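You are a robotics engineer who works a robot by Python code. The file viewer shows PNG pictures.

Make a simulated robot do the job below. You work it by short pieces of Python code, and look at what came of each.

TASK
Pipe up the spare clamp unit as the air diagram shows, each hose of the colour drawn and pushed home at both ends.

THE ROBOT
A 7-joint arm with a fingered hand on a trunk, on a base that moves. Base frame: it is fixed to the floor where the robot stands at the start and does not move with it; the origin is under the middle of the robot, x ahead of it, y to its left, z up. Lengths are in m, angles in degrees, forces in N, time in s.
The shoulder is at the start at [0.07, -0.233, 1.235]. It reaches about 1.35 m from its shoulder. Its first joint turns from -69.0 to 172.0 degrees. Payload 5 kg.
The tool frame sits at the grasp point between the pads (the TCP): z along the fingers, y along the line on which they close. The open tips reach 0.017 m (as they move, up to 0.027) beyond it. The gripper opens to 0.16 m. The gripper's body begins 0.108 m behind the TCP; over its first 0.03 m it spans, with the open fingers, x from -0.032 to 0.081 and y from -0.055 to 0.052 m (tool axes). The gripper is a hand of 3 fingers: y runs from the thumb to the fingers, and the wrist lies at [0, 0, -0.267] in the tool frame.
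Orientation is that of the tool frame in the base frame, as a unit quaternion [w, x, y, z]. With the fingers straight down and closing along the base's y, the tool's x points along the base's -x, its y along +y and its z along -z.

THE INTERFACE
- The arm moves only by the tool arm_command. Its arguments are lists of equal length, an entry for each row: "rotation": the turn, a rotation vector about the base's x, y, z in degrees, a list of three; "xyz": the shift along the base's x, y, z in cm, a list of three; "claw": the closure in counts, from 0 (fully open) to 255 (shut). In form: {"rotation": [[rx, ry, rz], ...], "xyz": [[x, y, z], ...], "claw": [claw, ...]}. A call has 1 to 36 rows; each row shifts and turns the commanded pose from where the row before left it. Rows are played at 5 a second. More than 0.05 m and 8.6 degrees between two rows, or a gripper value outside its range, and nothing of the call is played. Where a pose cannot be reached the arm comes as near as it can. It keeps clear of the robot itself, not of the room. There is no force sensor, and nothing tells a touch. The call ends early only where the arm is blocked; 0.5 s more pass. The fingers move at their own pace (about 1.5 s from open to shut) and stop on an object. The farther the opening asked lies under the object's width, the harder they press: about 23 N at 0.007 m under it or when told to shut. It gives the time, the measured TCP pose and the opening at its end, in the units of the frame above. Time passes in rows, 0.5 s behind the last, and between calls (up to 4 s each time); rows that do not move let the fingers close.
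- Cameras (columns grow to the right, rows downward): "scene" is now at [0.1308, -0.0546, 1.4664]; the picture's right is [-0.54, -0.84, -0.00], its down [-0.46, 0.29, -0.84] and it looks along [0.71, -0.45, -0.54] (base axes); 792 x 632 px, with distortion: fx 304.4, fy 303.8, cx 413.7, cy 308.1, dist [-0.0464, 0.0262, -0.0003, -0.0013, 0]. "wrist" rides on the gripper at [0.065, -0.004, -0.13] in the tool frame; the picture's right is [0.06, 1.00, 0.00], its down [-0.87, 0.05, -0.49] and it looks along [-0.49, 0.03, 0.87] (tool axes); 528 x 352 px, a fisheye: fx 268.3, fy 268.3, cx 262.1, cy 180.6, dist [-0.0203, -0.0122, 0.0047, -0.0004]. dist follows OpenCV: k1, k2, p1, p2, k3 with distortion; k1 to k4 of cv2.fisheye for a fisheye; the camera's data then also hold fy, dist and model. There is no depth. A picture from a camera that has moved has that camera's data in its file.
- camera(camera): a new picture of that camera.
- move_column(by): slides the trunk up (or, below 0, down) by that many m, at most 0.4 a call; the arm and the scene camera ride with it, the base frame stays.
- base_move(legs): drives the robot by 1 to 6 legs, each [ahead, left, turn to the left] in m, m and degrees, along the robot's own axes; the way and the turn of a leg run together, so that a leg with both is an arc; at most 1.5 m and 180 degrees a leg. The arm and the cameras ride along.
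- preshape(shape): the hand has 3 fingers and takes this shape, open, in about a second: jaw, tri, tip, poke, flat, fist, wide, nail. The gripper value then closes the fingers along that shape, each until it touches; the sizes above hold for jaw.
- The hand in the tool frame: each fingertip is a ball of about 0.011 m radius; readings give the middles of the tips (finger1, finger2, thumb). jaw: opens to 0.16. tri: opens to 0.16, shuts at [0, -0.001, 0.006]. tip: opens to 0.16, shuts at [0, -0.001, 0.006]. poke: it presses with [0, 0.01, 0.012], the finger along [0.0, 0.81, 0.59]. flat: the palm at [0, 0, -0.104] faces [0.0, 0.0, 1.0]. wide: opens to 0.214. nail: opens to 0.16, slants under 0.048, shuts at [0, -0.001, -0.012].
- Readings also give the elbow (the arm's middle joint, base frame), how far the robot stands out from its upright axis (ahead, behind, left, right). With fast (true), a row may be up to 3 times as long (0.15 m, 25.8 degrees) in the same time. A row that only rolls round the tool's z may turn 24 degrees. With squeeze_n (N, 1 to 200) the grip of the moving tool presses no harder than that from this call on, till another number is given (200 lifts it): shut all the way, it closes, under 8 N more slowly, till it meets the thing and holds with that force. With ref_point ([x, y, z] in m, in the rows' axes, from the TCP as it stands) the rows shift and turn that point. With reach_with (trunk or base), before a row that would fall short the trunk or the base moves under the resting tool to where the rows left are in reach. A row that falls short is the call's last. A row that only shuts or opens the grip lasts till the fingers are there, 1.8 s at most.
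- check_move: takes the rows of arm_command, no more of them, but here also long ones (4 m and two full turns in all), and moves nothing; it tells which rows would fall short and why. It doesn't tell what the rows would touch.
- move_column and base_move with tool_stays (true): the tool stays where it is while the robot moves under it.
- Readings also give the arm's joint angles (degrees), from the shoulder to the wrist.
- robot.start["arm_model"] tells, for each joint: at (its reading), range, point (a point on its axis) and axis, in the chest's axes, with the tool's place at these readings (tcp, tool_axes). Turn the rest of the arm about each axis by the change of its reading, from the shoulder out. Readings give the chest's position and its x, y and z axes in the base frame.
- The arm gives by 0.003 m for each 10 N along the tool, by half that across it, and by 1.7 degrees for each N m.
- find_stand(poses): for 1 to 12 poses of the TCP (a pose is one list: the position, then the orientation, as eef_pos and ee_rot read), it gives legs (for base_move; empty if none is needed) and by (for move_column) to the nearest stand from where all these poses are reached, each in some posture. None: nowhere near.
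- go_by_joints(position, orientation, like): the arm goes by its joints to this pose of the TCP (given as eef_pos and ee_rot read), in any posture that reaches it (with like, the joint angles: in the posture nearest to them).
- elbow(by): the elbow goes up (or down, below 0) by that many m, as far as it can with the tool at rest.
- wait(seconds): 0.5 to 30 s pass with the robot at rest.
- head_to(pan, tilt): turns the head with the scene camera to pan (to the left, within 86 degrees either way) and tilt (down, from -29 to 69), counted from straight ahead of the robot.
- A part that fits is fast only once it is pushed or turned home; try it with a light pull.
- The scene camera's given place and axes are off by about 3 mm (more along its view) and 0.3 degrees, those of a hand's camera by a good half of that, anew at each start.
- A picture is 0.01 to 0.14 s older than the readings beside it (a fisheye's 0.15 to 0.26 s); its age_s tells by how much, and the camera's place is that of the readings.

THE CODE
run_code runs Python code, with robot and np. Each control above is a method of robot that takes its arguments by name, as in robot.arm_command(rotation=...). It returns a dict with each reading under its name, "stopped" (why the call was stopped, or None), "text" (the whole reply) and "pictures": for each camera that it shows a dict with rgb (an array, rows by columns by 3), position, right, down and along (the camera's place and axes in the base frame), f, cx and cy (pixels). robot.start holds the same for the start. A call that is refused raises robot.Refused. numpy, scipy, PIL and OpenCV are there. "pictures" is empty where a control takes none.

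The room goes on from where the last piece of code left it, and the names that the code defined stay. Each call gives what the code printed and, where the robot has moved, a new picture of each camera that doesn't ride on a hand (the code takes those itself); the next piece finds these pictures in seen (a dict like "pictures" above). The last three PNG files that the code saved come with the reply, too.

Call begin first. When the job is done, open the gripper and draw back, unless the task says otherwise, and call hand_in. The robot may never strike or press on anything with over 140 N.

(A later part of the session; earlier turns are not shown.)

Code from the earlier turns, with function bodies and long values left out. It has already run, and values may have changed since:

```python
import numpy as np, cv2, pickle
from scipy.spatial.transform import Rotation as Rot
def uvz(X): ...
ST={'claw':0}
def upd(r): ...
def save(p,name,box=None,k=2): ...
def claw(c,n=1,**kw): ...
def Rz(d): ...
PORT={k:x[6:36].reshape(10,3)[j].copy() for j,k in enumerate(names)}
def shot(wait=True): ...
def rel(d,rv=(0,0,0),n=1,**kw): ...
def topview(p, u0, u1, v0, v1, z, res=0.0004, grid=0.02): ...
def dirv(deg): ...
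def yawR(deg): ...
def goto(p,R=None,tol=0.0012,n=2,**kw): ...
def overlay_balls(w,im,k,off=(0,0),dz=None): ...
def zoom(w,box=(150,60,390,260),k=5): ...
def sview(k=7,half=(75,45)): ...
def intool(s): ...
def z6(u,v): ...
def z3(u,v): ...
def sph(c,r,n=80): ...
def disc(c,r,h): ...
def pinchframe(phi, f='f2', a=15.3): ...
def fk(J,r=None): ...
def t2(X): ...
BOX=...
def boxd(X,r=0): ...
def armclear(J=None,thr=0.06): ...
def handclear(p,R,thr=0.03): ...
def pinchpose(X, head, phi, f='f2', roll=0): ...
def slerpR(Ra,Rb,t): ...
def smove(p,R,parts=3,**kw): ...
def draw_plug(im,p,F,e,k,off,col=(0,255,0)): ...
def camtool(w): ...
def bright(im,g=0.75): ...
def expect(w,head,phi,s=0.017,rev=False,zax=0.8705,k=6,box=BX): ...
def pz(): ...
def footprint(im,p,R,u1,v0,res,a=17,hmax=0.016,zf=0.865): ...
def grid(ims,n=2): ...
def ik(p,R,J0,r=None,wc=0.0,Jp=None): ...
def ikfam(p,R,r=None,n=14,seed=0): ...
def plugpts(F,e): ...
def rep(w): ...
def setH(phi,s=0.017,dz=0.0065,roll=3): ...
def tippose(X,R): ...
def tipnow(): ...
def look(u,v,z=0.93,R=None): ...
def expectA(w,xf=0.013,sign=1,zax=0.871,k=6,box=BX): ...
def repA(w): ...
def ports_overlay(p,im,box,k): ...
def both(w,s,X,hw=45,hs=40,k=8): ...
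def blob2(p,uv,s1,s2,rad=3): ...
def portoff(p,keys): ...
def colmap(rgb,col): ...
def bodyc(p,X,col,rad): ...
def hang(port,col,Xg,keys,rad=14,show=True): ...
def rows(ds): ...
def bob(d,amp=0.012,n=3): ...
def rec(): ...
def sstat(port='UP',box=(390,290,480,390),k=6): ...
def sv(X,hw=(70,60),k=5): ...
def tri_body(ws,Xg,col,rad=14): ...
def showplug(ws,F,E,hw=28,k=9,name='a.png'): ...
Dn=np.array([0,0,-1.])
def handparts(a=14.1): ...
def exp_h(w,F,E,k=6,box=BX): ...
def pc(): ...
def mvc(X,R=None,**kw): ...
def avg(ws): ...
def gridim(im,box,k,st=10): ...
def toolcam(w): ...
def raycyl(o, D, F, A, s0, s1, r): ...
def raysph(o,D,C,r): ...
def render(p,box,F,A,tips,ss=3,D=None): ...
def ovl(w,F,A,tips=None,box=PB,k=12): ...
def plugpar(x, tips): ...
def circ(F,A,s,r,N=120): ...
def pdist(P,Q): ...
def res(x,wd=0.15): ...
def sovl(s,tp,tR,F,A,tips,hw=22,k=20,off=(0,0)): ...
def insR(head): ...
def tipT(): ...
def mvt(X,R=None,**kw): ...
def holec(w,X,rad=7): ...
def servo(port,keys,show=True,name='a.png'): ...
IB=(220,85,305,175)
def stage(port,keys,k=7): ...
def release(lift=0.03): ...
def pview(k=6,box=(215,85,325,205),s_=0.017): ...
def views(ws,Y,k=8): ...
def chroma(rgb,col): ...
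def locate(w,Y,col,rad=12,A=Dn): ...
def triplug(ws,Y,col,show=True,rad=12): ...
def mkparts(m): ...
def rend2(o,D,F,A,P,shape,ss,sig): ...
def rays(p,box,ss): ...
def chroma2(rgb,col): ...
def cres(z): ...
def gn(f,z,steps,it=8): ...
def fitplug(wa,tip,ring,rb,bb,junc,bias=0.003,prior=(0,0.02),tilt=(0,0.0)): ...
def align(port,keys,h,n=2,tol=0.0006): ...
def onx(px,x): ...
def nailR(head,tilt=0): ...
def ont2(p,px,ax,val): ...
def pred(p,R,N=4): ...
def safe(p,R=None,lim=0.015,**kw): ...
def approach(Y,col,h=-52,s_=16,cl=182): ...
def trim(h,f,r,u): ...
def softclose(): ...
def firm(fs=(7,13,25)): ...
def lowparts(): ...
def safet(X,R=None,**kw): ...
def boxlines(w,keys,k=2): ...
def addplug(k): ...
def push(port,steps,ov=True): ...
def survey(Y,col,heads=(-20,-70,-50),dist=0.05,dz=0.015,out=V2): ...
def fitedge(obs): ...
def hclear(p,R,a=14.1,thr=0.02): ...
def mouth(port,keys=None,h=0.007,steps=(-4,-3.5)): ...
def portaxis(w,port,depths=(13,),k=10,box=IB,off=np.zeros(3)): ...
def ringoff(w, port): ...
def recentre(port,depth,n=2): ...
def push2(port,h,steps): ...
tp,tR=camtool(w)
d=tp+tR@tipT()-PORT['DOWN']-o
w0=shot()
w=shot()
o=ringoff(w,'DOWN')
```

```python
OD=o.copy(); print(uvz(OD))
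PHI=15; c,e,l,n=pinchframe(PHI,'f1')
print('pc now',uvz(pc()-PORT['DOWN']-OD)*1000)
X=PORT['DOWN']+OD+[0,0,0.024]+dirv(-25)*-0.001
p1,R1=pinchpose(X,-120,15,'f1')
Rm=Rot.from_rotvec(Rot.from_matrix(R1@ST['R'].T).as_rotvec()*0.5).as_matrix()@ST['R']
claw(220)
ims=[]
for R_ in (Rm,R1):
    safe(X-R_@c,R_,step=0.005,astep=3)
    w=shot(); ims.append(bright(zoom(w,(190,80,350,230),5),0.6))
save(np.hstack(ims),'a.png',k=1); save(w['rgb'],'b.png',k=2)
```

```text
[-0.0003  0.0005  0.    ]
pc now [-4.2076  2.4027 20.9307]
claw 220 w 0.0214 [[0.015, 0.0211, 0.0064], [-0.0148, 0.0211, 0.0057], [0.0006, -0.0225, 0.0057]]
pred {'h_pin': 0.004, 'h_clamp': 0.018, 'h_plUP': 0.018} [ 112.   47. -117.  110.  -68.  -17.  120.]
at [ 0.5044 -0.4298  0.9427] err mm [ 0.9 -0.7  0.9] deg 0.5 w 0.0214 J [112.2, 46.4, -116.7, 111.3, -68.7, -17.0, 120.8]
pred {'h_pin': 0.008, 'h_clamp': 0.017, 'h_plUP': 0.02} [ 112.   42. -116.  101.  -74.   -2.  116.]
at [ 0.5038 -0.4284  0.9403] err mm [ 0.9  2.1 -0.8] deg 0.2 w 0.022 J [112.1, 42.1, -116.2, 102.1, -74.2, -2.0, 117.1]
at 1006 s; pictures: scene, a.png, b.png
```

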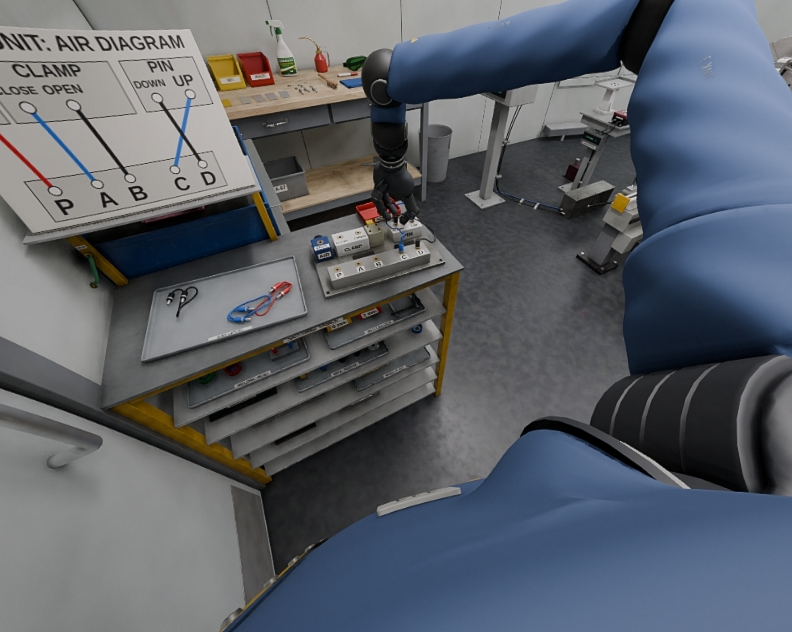

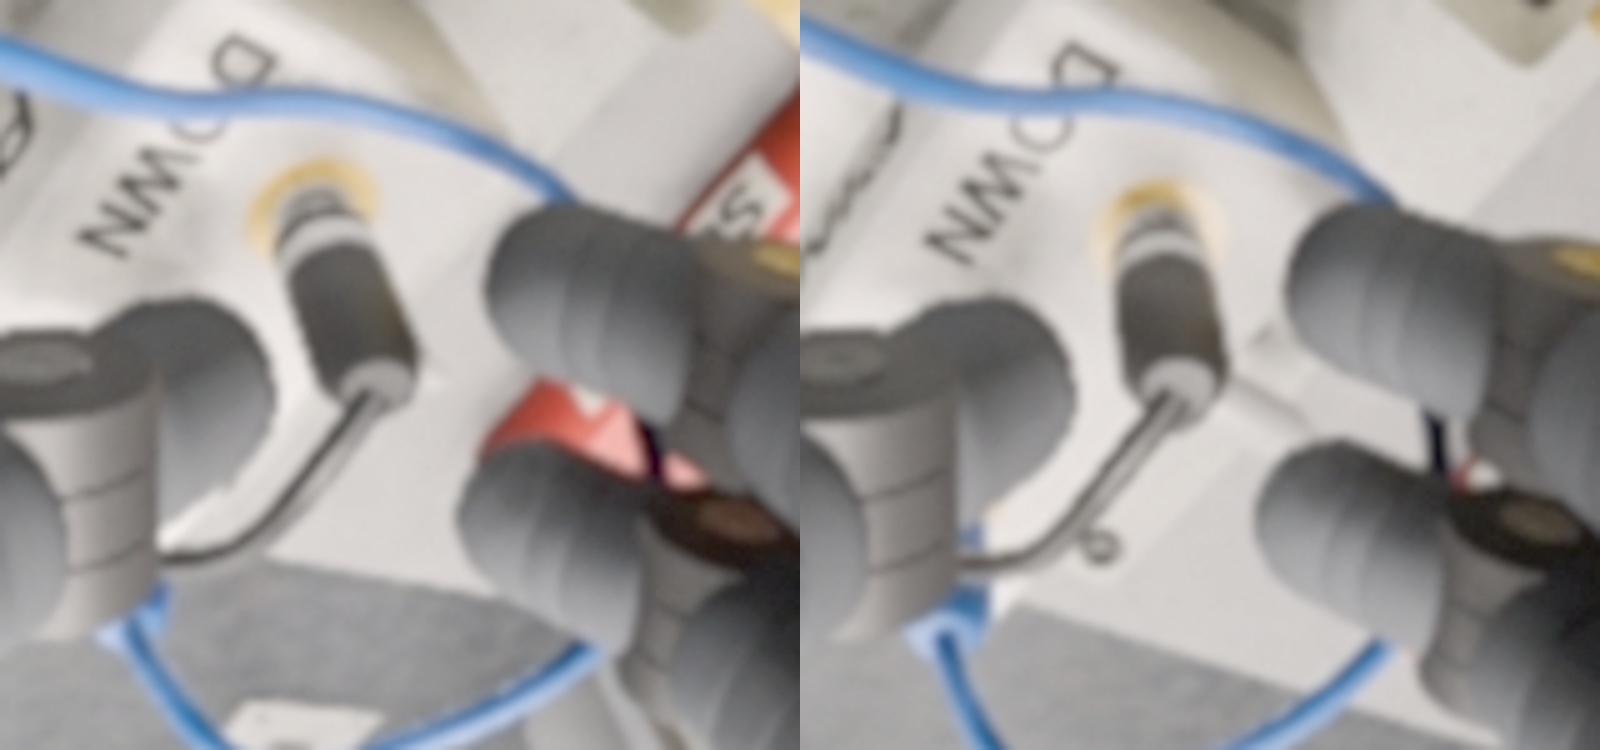

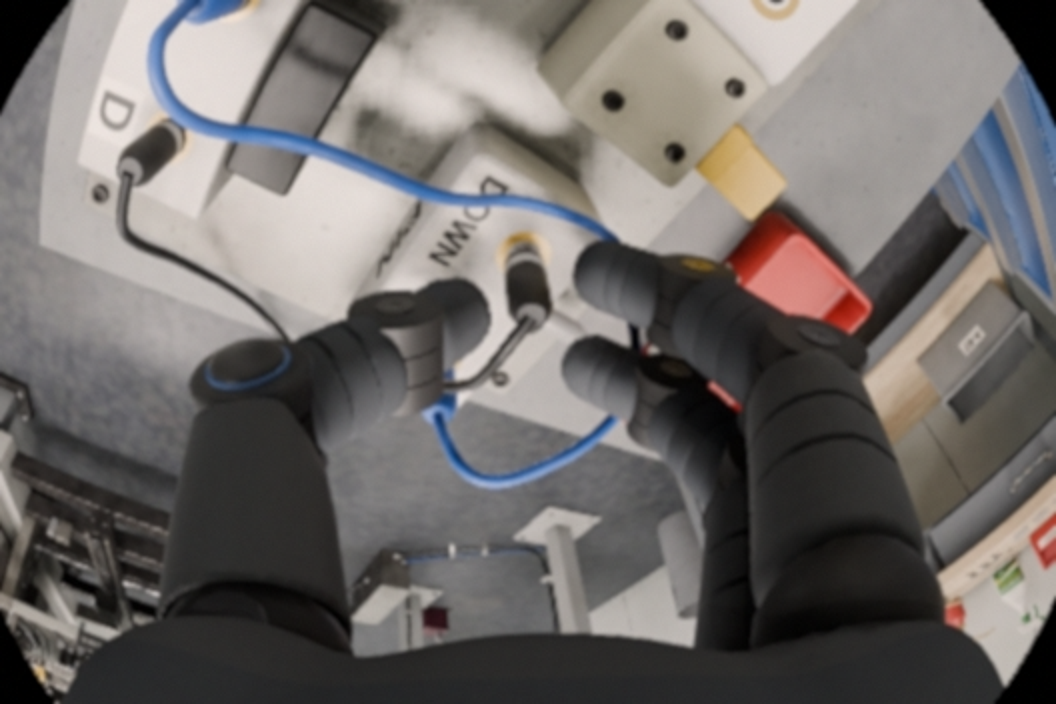

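```python
def regripview(port,depth,h,s_=0.018,k=10,box=(220,95,310,185)):
    w=avg([shot(),shot()]); o=ringoff(w,port); tp,tR=camtool(w); X=tp+tR@c
    d=PORT[port]+o+[0,0,(13-depth)/1000+s_]-X
    print('ring off',(uvz(o)*1000).round(1),'need (fwd,right,up)',np.round([d@dirv(h)*1e3,d@dirv(h+90)*1e3,d[2]*1e3],1))
    a=bright(zoom(w,box,k),0.6); b=portaxis(w,port,(depth,),k=k,box=box,off=o); draw_plug(b,w,X+Dn*s_,Dn,k,box[:2],col=(0,0,255))
    save(np.hstack([a,b]),'a.png',k=1); return w,o,d
w,o,d=regripview('DOWN',7,-120)
```

```text
ring off [1.  0.8 0. ] need (fwd,right,up) [0.9 1.1 1.3]
at 1007 s; pictures: scene, a.png
```

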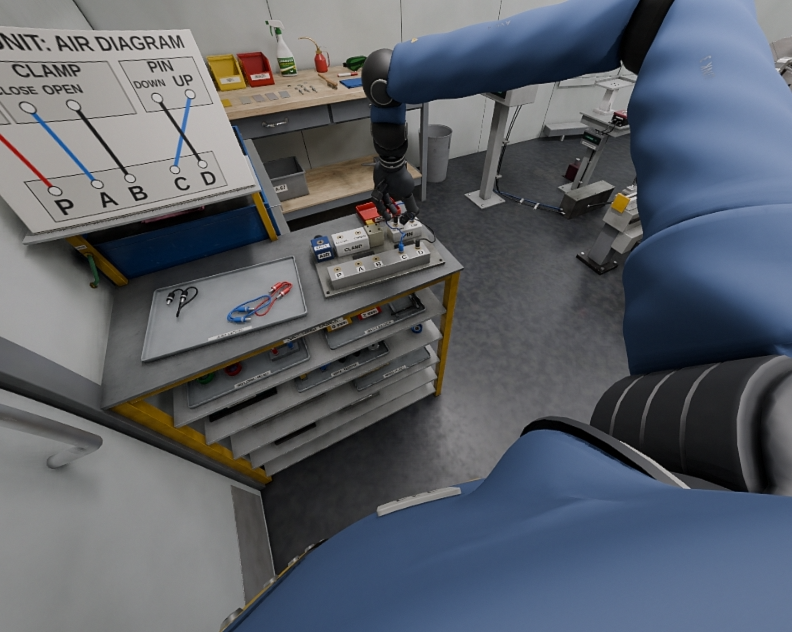

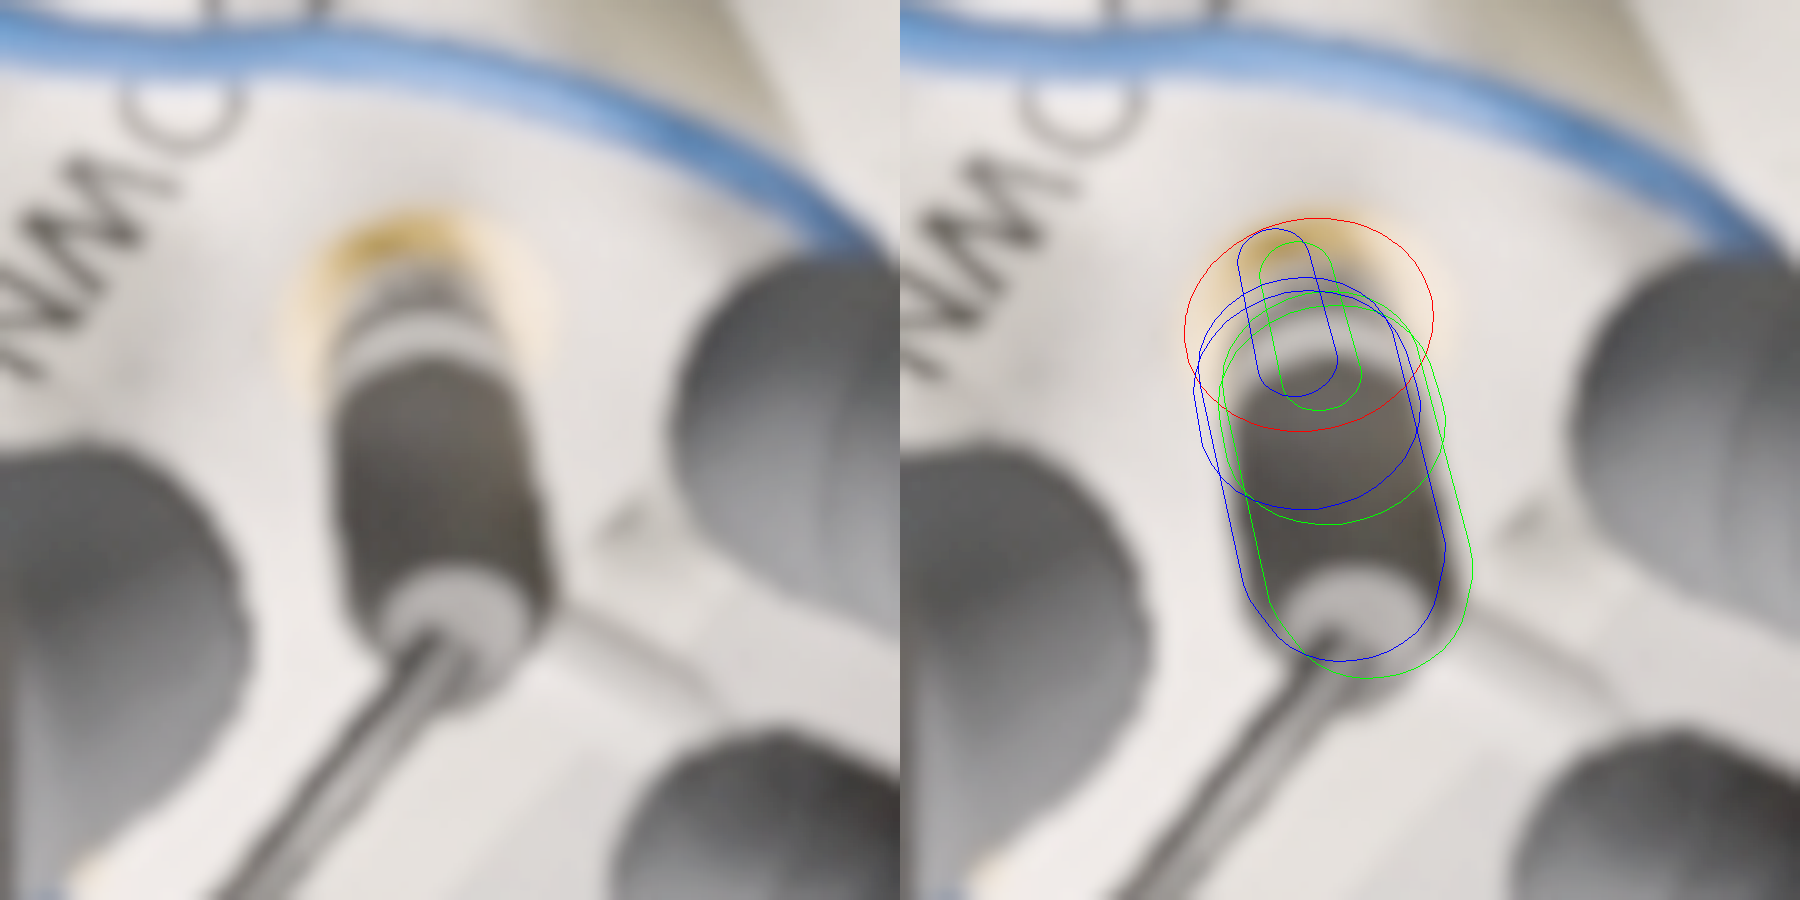

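```python
trim(-120,1.7,0.8,1.0)
softclose()
```

```text
claw 222 w 0.021 [[0.015, 0.0211, 0.0064], [-0.0151, 0.0215, 0.0072], [0.0006, -0.0225, 0.0057]]
pinch at [ 0.6305 -0.2154  0.9356]
claw 255 w 0.0029 [[0.0145, 0.0136, 0.0064], [-0.0158, 0.0043, 0.0057], [-0.0002, -0.0165, 0.0049]]
pinch at [ 0.6305 -0.2154  0.9354]
gap 0.031060103026229646
at 1010 s; pictures: scene, a.png
```

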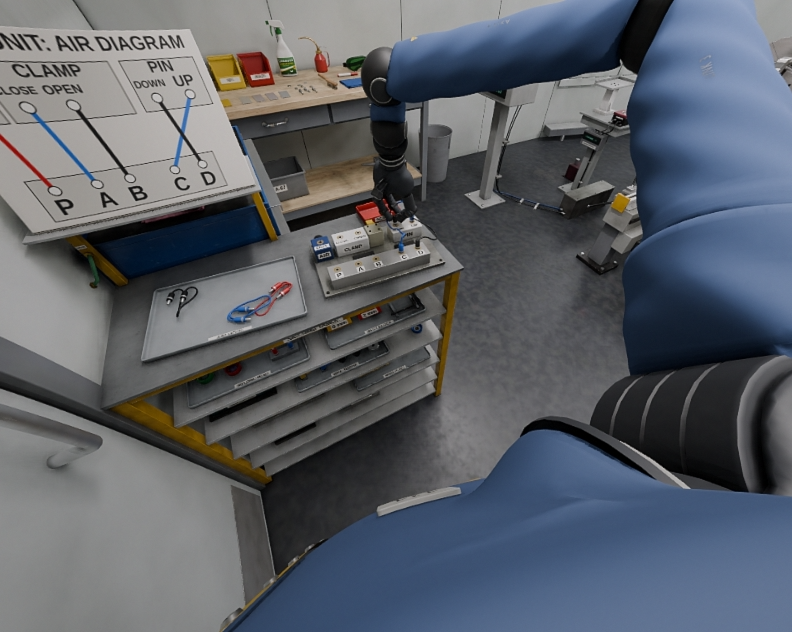

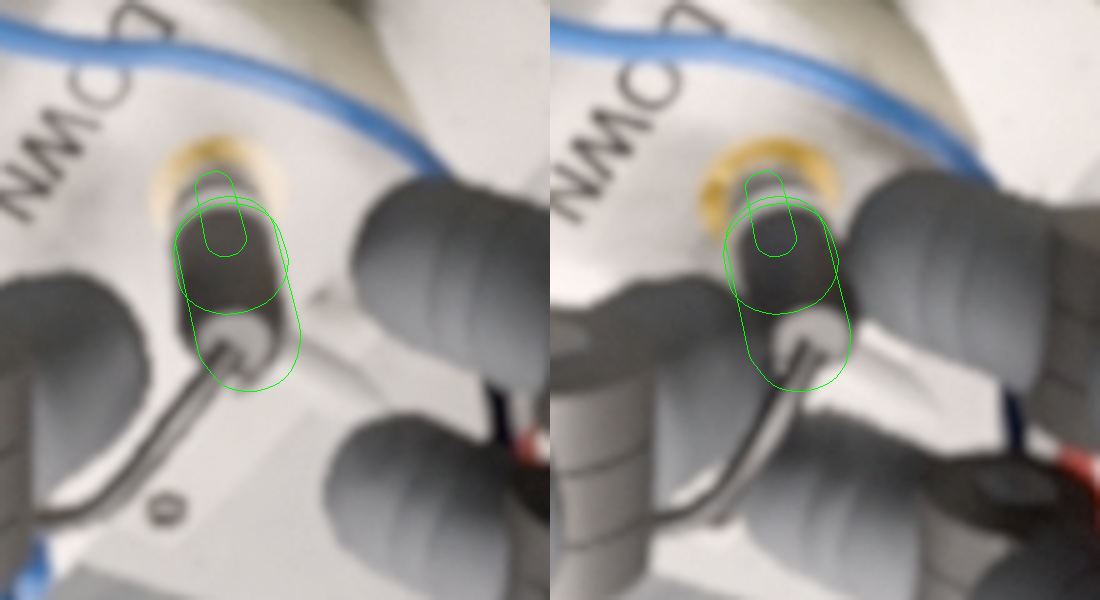

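```python
print(ST['r']['fingertips'])
firm((8,15,25))
w=shot(); o=ringoff(w,'DOWN'); save(portaxis(w,'DOWN',(7,),k=10,box=(220,95,310,185),off=o),'b.png',k=1)
```

```text
[[0.0147, 0.0139, 0.0065], [-0.0149, 0.0036, 0.0058], [0.0001, -0.0135, 0.0056]]
claw 255 w 0.0009 [[0.0147, 0.0139, 0.0065], [-0.0154, 0.0012, 0.0035], [0.0, -0.0134, 0.0037]]
pinch at [ 0.6305 -0.2155  0.9352]
gap 0.031132298341111916
claw 255 w 0.0002 [[0.0147, 0.0139, 0.0065], [-0.0153, -0.0007, 0.0047], [0.0, -0.0124, 0.004]]
pinch at [ 0.6314 -0.2157  0.9344]
gap 0.03023292906749195
claw 255 w 0.0001 [[0.0147, 0.0139, 0.0065], [-0.0153, -0.0017, 0.0032], [-0.0006, -0.011, 0.0045]]
pinch at [ 0.6316 -0.2158  0.9343]
gap 0.029293343953874573
at 1016 s; pictures: scene, a.png, b.png
```

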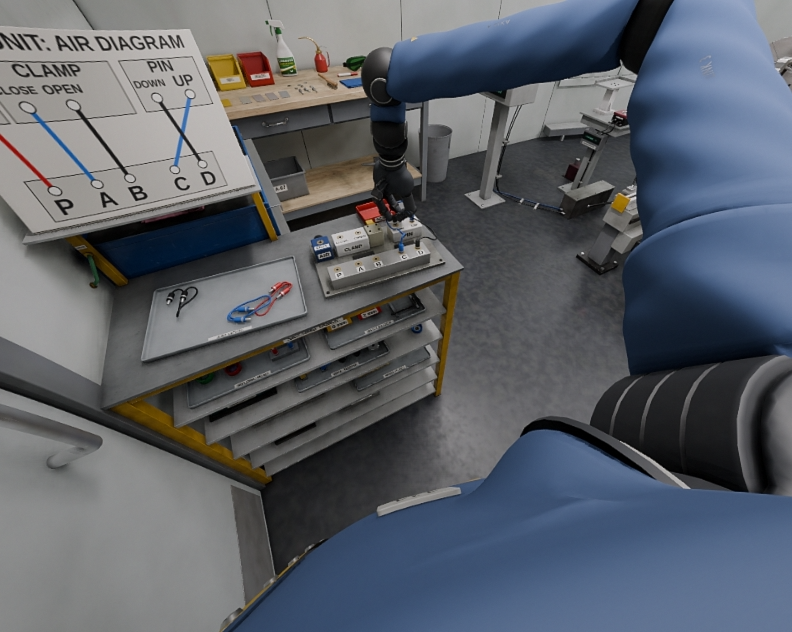

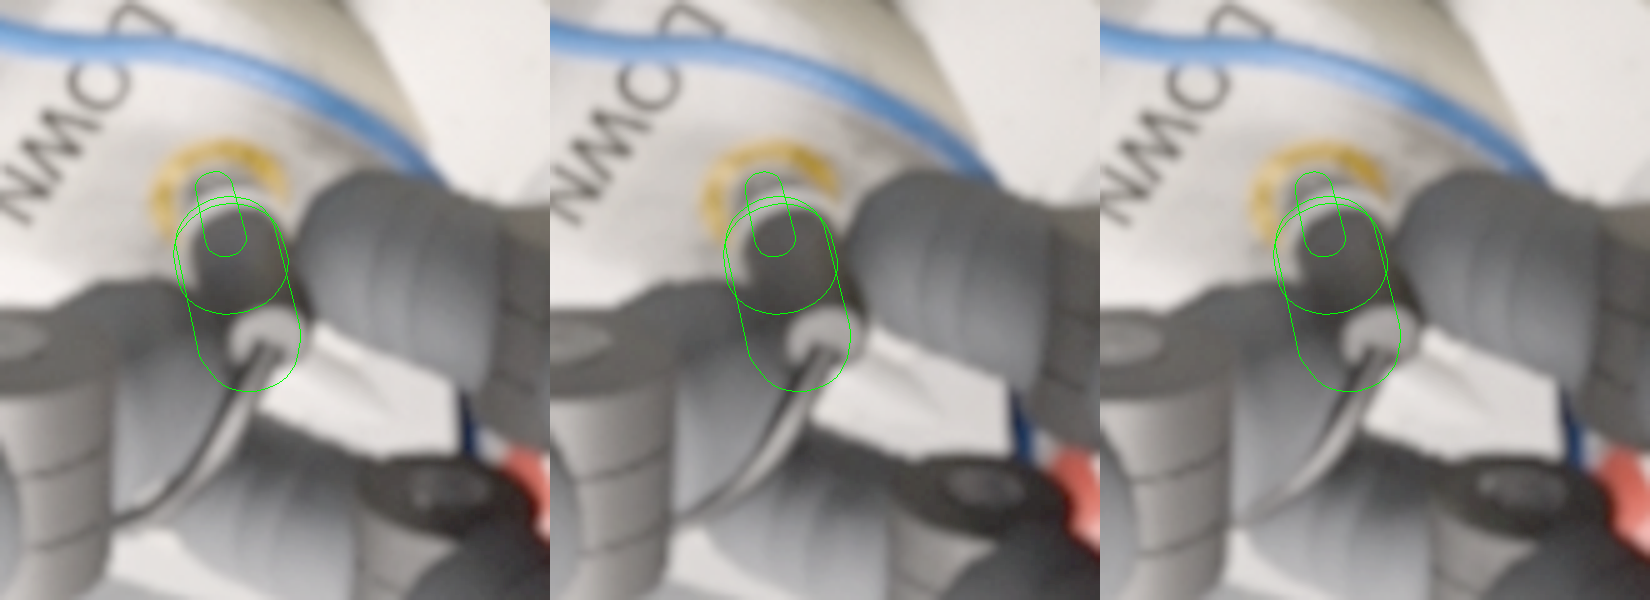

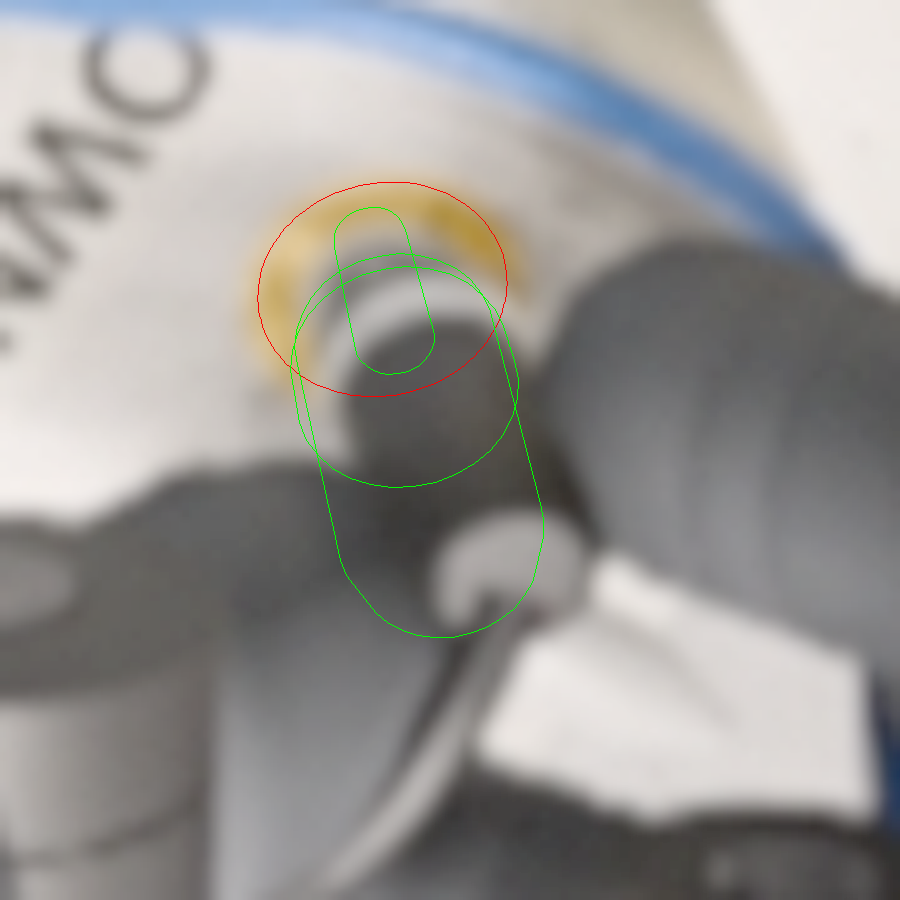

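```python
QB=(220,95,310,185)
def push3(port,h,steps,depth=7,k=6):
    ims=[]
    for f,r_,dz in steps:
        z0=ST['p'][2]
        rel(dirv(h)*f/1e3+dirv(h+90)*r_/1e3+[0,0,dz/1e3],n=3); w=shot(); o=ringoff(w,port); tp,tR=camtool(w); d=tp+tR@c-PORT[port]-o
        print('pinch rel ring (fwd,right,up)',np.round([d@dirv(h)*1e3,d@dirv(h+90)*1e3,d[2]*1e3],1),'dz %.1f'%((ST['p'][2]-z0)*1e3),ST['r']['fingertips'])
        ims.append(np.vstack([bright(zoom(w,QB,k),0.6),portaxis(w,port,(depth,),k=k,box=QB,off=o)]))
    save(np.hstack(ims),'a.png',k=1)
push3('DOWN',-120,[(0,-2.8,0),(0,0,-3)])
```

```text
pinch rel ring (fwd,right,up) [ 0.6 -2.9 25.6] dz 0.5 [[0.0147, 0.0139, 0.0065], [-0.0153, -0.0017, 0.0032], [-0.0006, -0.011, 0.0045]]
pinch rel ring (fwd,right,up) [ 2.1 -2.8 23.6] dz -1.4 [[0.0147, 0.0139, 0.0065], [-0.0153, -0.0017, 0.0032], [0.0006, -0.0103, 0.0038]]
at 1021 s; pictures: scene, a.png
```

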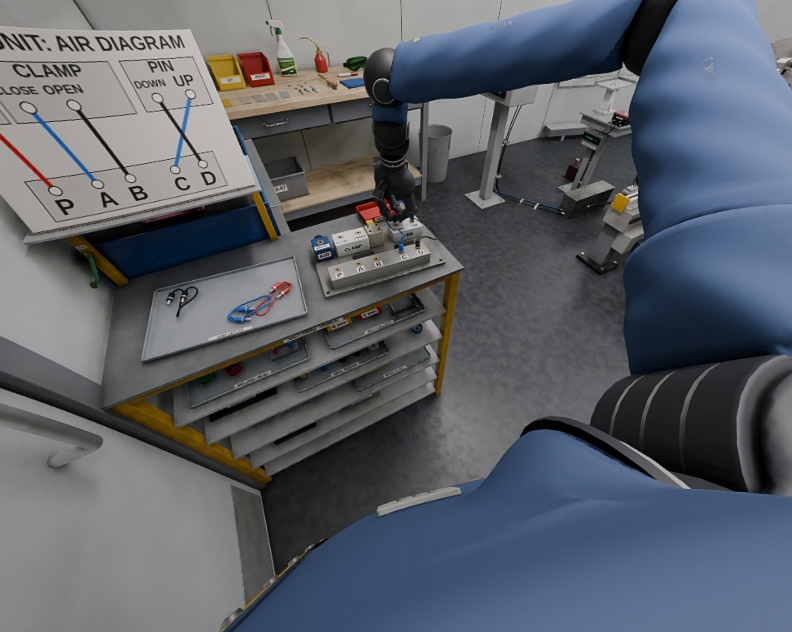

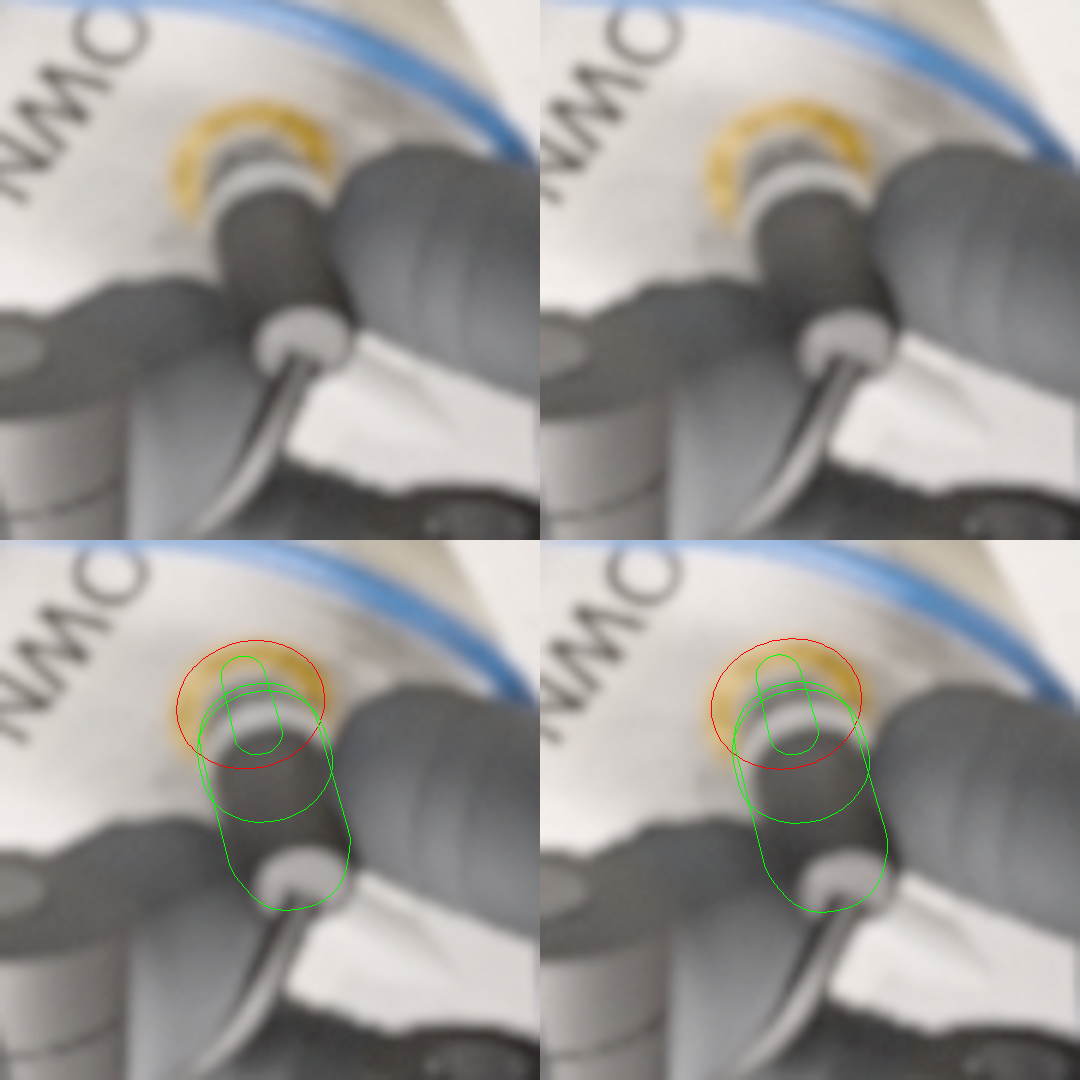

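```python
push3('DOWN',-120,[(-1.2,-0.8,-2),(0,0,-3),(0,0,-2)])
```

```text
pinch rel ring (fwd,right,up) [ 0.9 -3.4 21. ] dz -1.3 [[0.0147, 0.0139, 0.0065], [-0.0153, -0.0017, 0.0032], [0.0003, -0.0096, 0.002]]
pinch rel ring (fwd,right,up) [ 1.2 -3.8 19.6] dz -0.9 [[0.0147, 0.0139, 0.0065], [-0.0153, -0.0017, 0.0032], [0.0003, -0.0096, 0.002]]
pinch rel ring (fwd,right,up) [ 1.2 -3.4 18.9] dz -0.4 [[0.0154, 0.0144, 0.0067], [-0.0153, -0.0017, 0.0032], [0.0003, -0.0096, 0.002]]
at 1025 s; pictures: scene, a.png
```

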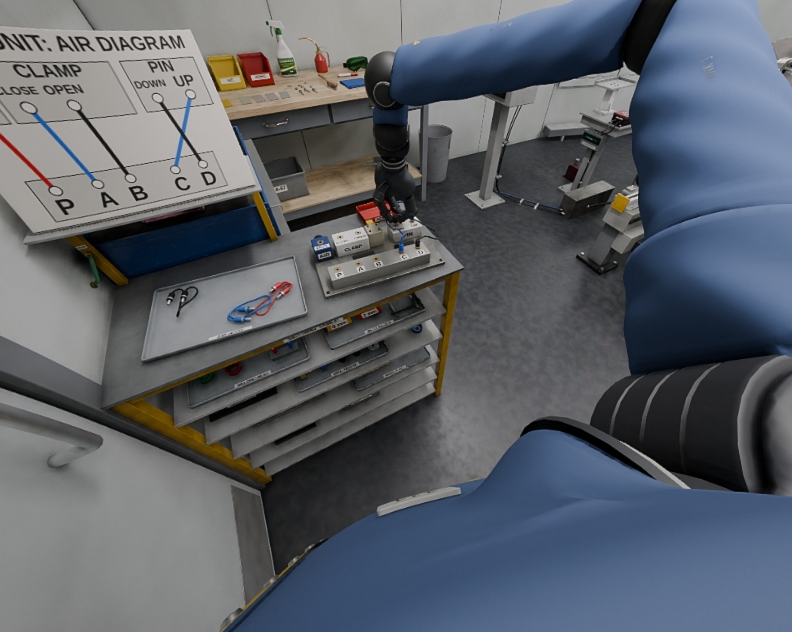

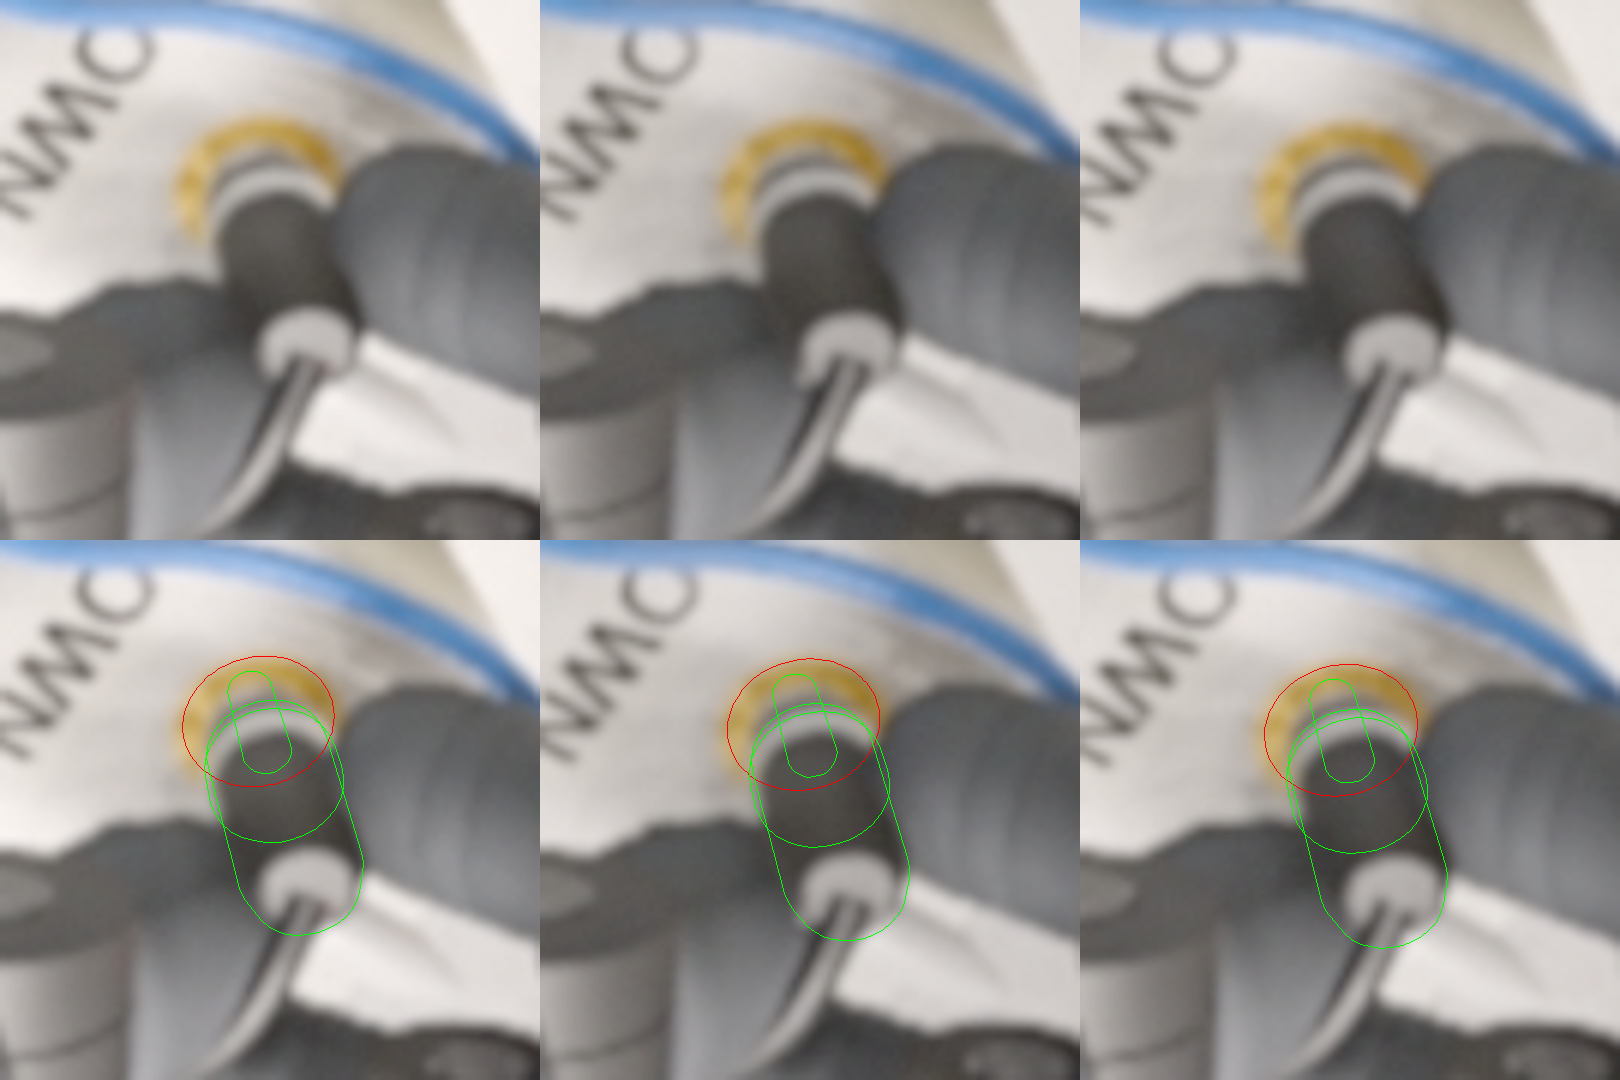

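```python
push3('DOWN',-120,[(0,0,0),(0,0,-3),(0,0,-2.5)],depth=13)
```

```text
pinch rel ring (fwd,right,up) [ 1.2 -3.6 18.9] dz 0.0 [[0.0154, 0.0144, 0.0067], [-0.0153, -0.0017, 0.0032], [0.0003, -0.0096, 0.002]]
pinch rel ring (fwd,right,up) [ 1.8 -3.3 14.8] dz -4.8 [[0.0154, 0.0144, 0.0067], [-0.0153, -0.0017, 0.0032], [0.0003, -0.0096, 0.002]]
pinch rel ring (fwd,right,up) [ 1.  -2.7 15.3] dz -0.7 [[0.0154, 0.0144, 0.0067], [-0.0153, -0.0017, 0.0032], [-0.0008, -0.0089, 0.0032]]
at 1029 s; pictures: scene, a.png
```

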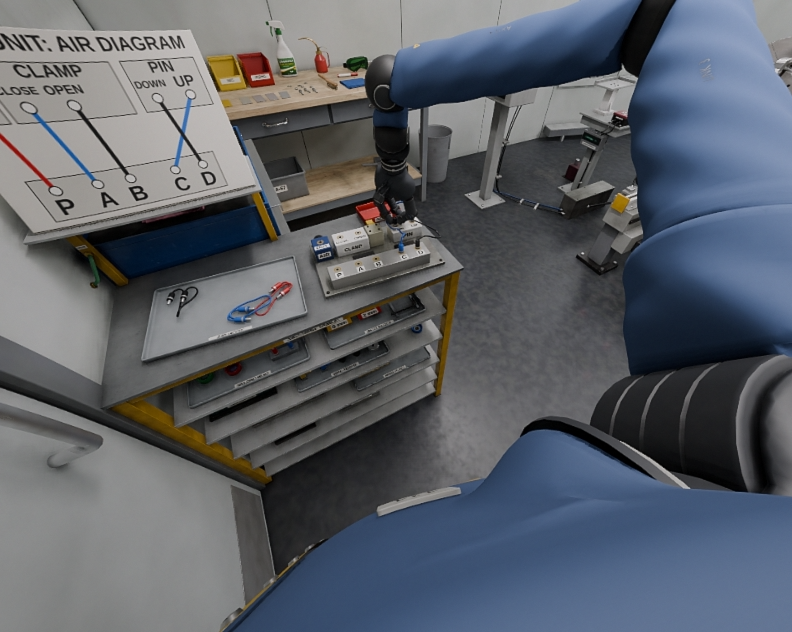

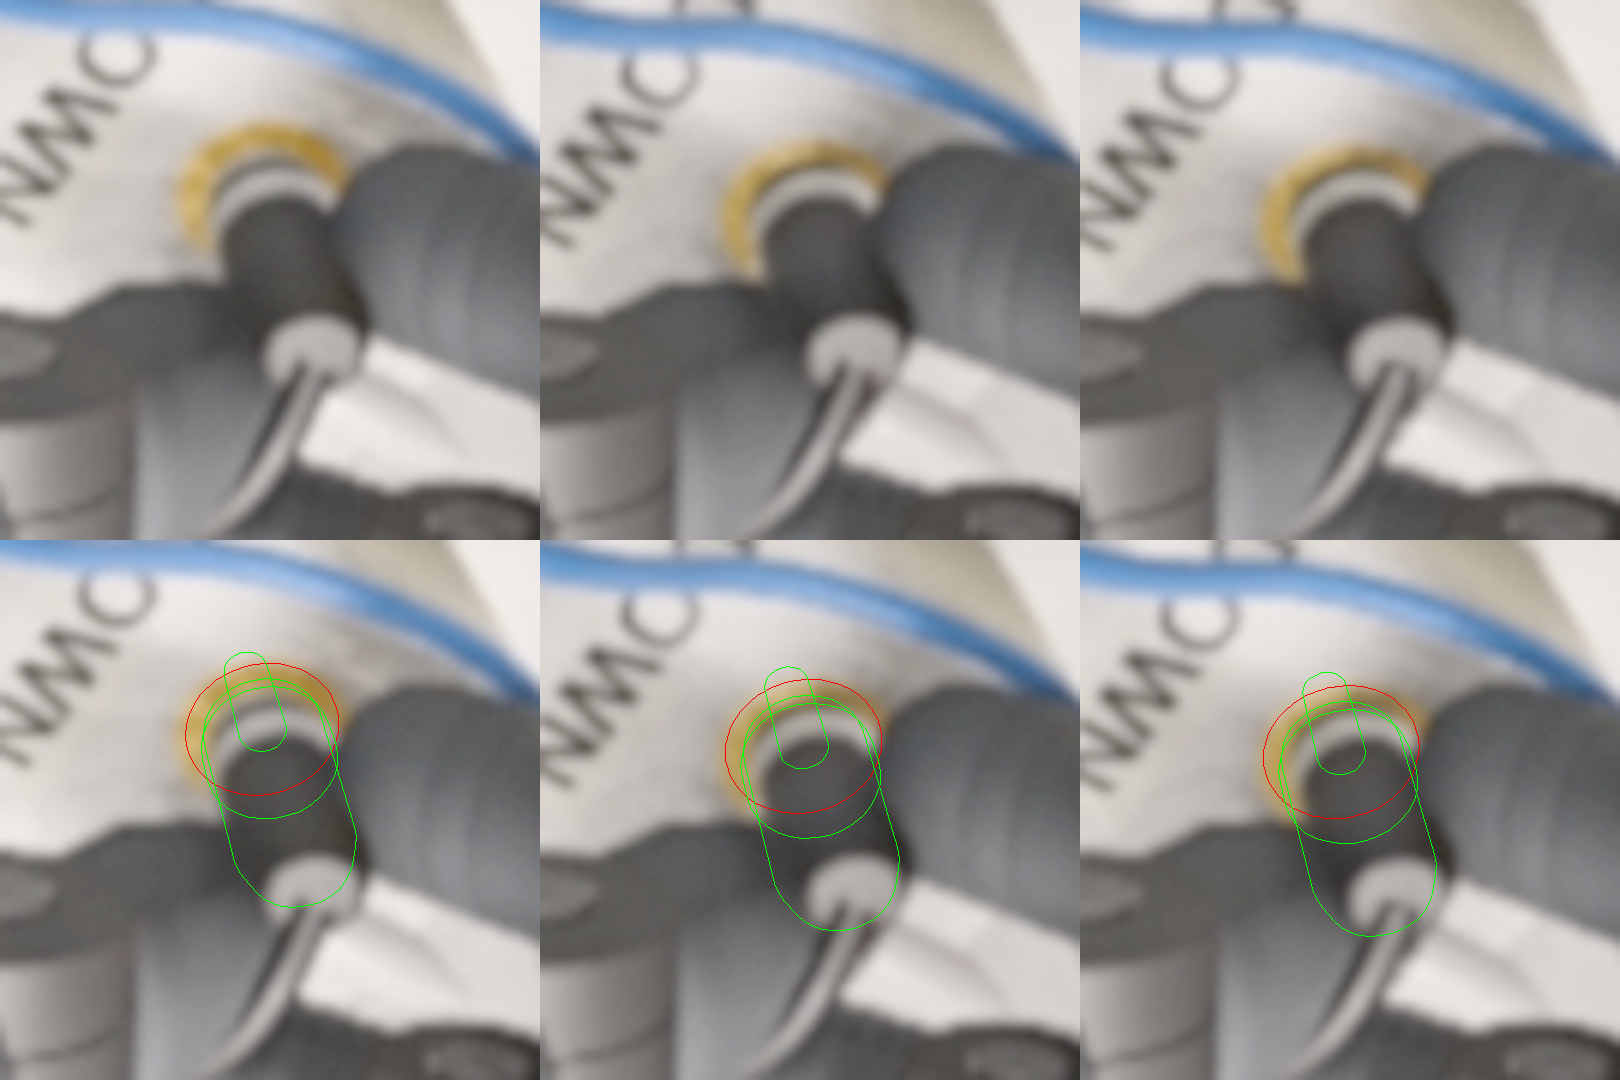

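```python
push3('DOWN',-120,[(0,0,5),(0,0,3),(0,0,-7)],depth=13)
```

```text
pinch rel ring (fwd,right,up) [ 1.2 -3.3 15.8] dz 0.9 [[0.0154, 0.0144, 0.0067], [-0.0154, -0.0028, 0.0039], [-0.0008, -0.0089, 0.0032]]
pinch rel ring (fwd,right,up) [ 0.8 -3.4 16.3] dz -0.4 [[0.0154, 0.0144, 0.0067], [-0.0154, -0.0028, 0.0039], [0.0003, -0.0102, 0.0028]]
pinch rel ring (fwd,right,up) [ 1.  -3.6 14.6] dz -0.3 [[0.0154, 0.0144, 0.0067], [-0.0144, -0.0033, 0.0041], [0.0002, -0.009, 0.0027]]
at 1033 s; pictures: scene, a.png
```

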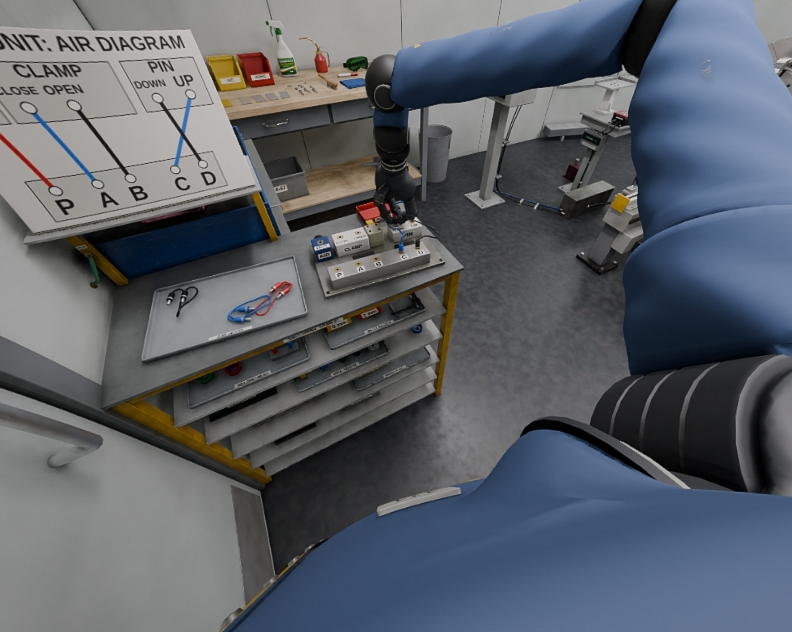

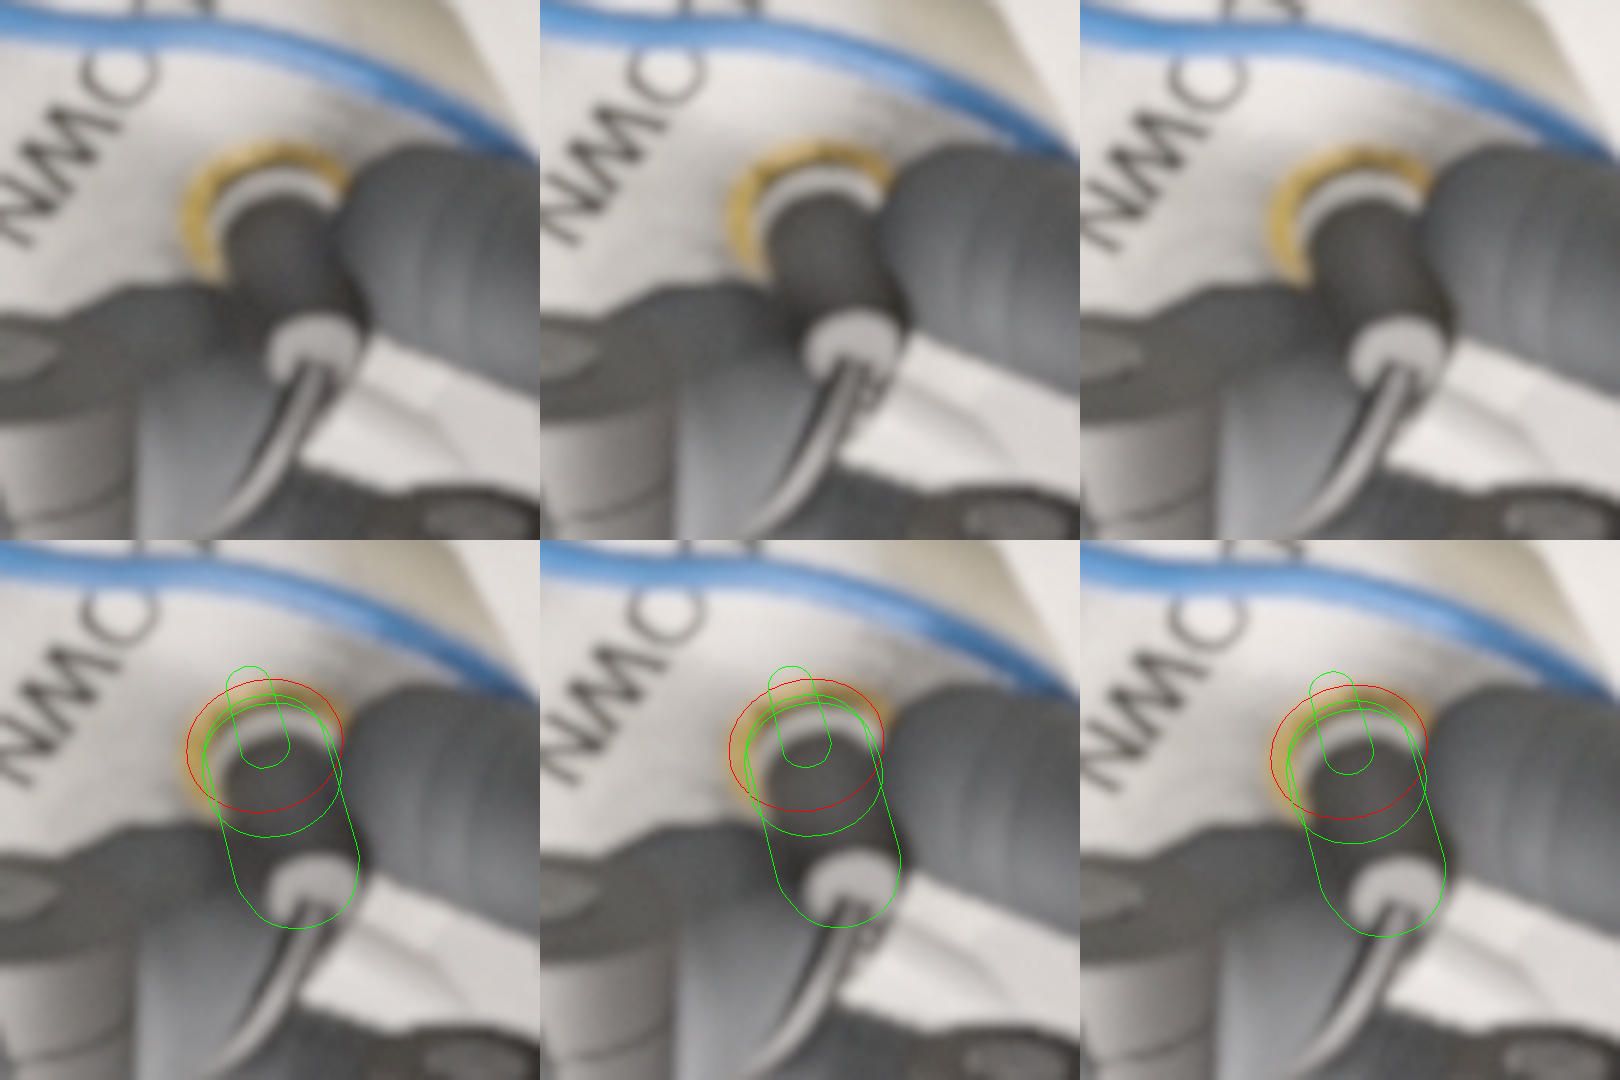

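```python
release(lift=0.015); claw(208)
w1=shot()
rel(dirv(-120)*-0.015+[0,0,0.025],n=4); w2=shot()
save(np.hstack([w1['rgb'],w2['rgb']]),'a.png',k=2)
```

```text
claw 208 w 0.0307 [[0.0155, 0.0279, 0.0056], [-0.0153, 0.0262, 0.0058], [0.0, -0.0273, 0.0052]]
at 1038 s; pictures: scene
```

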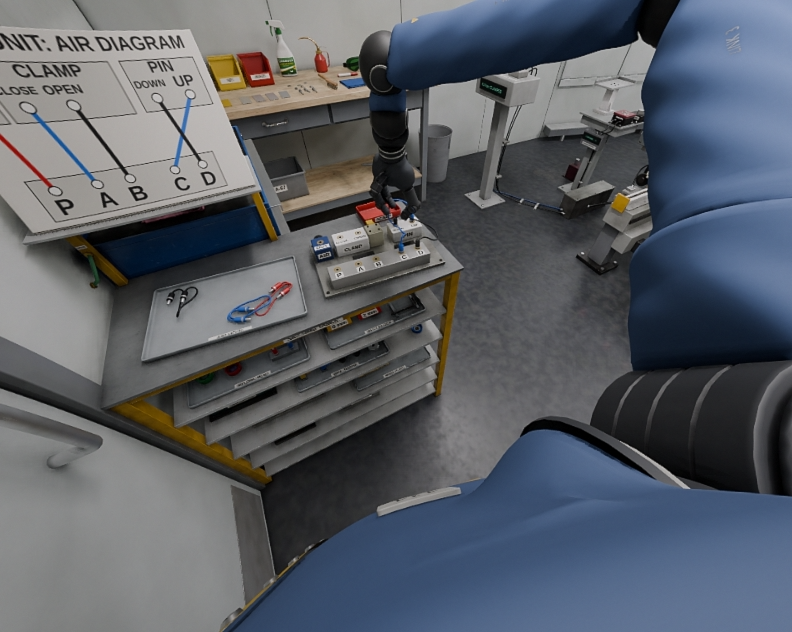

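```python
save(w1['rgb'],'a.png',k=2); save(w2['rgb'],'b.png',k=2)
```

```text
at 1038 s; pictures: a.png, b.png
```

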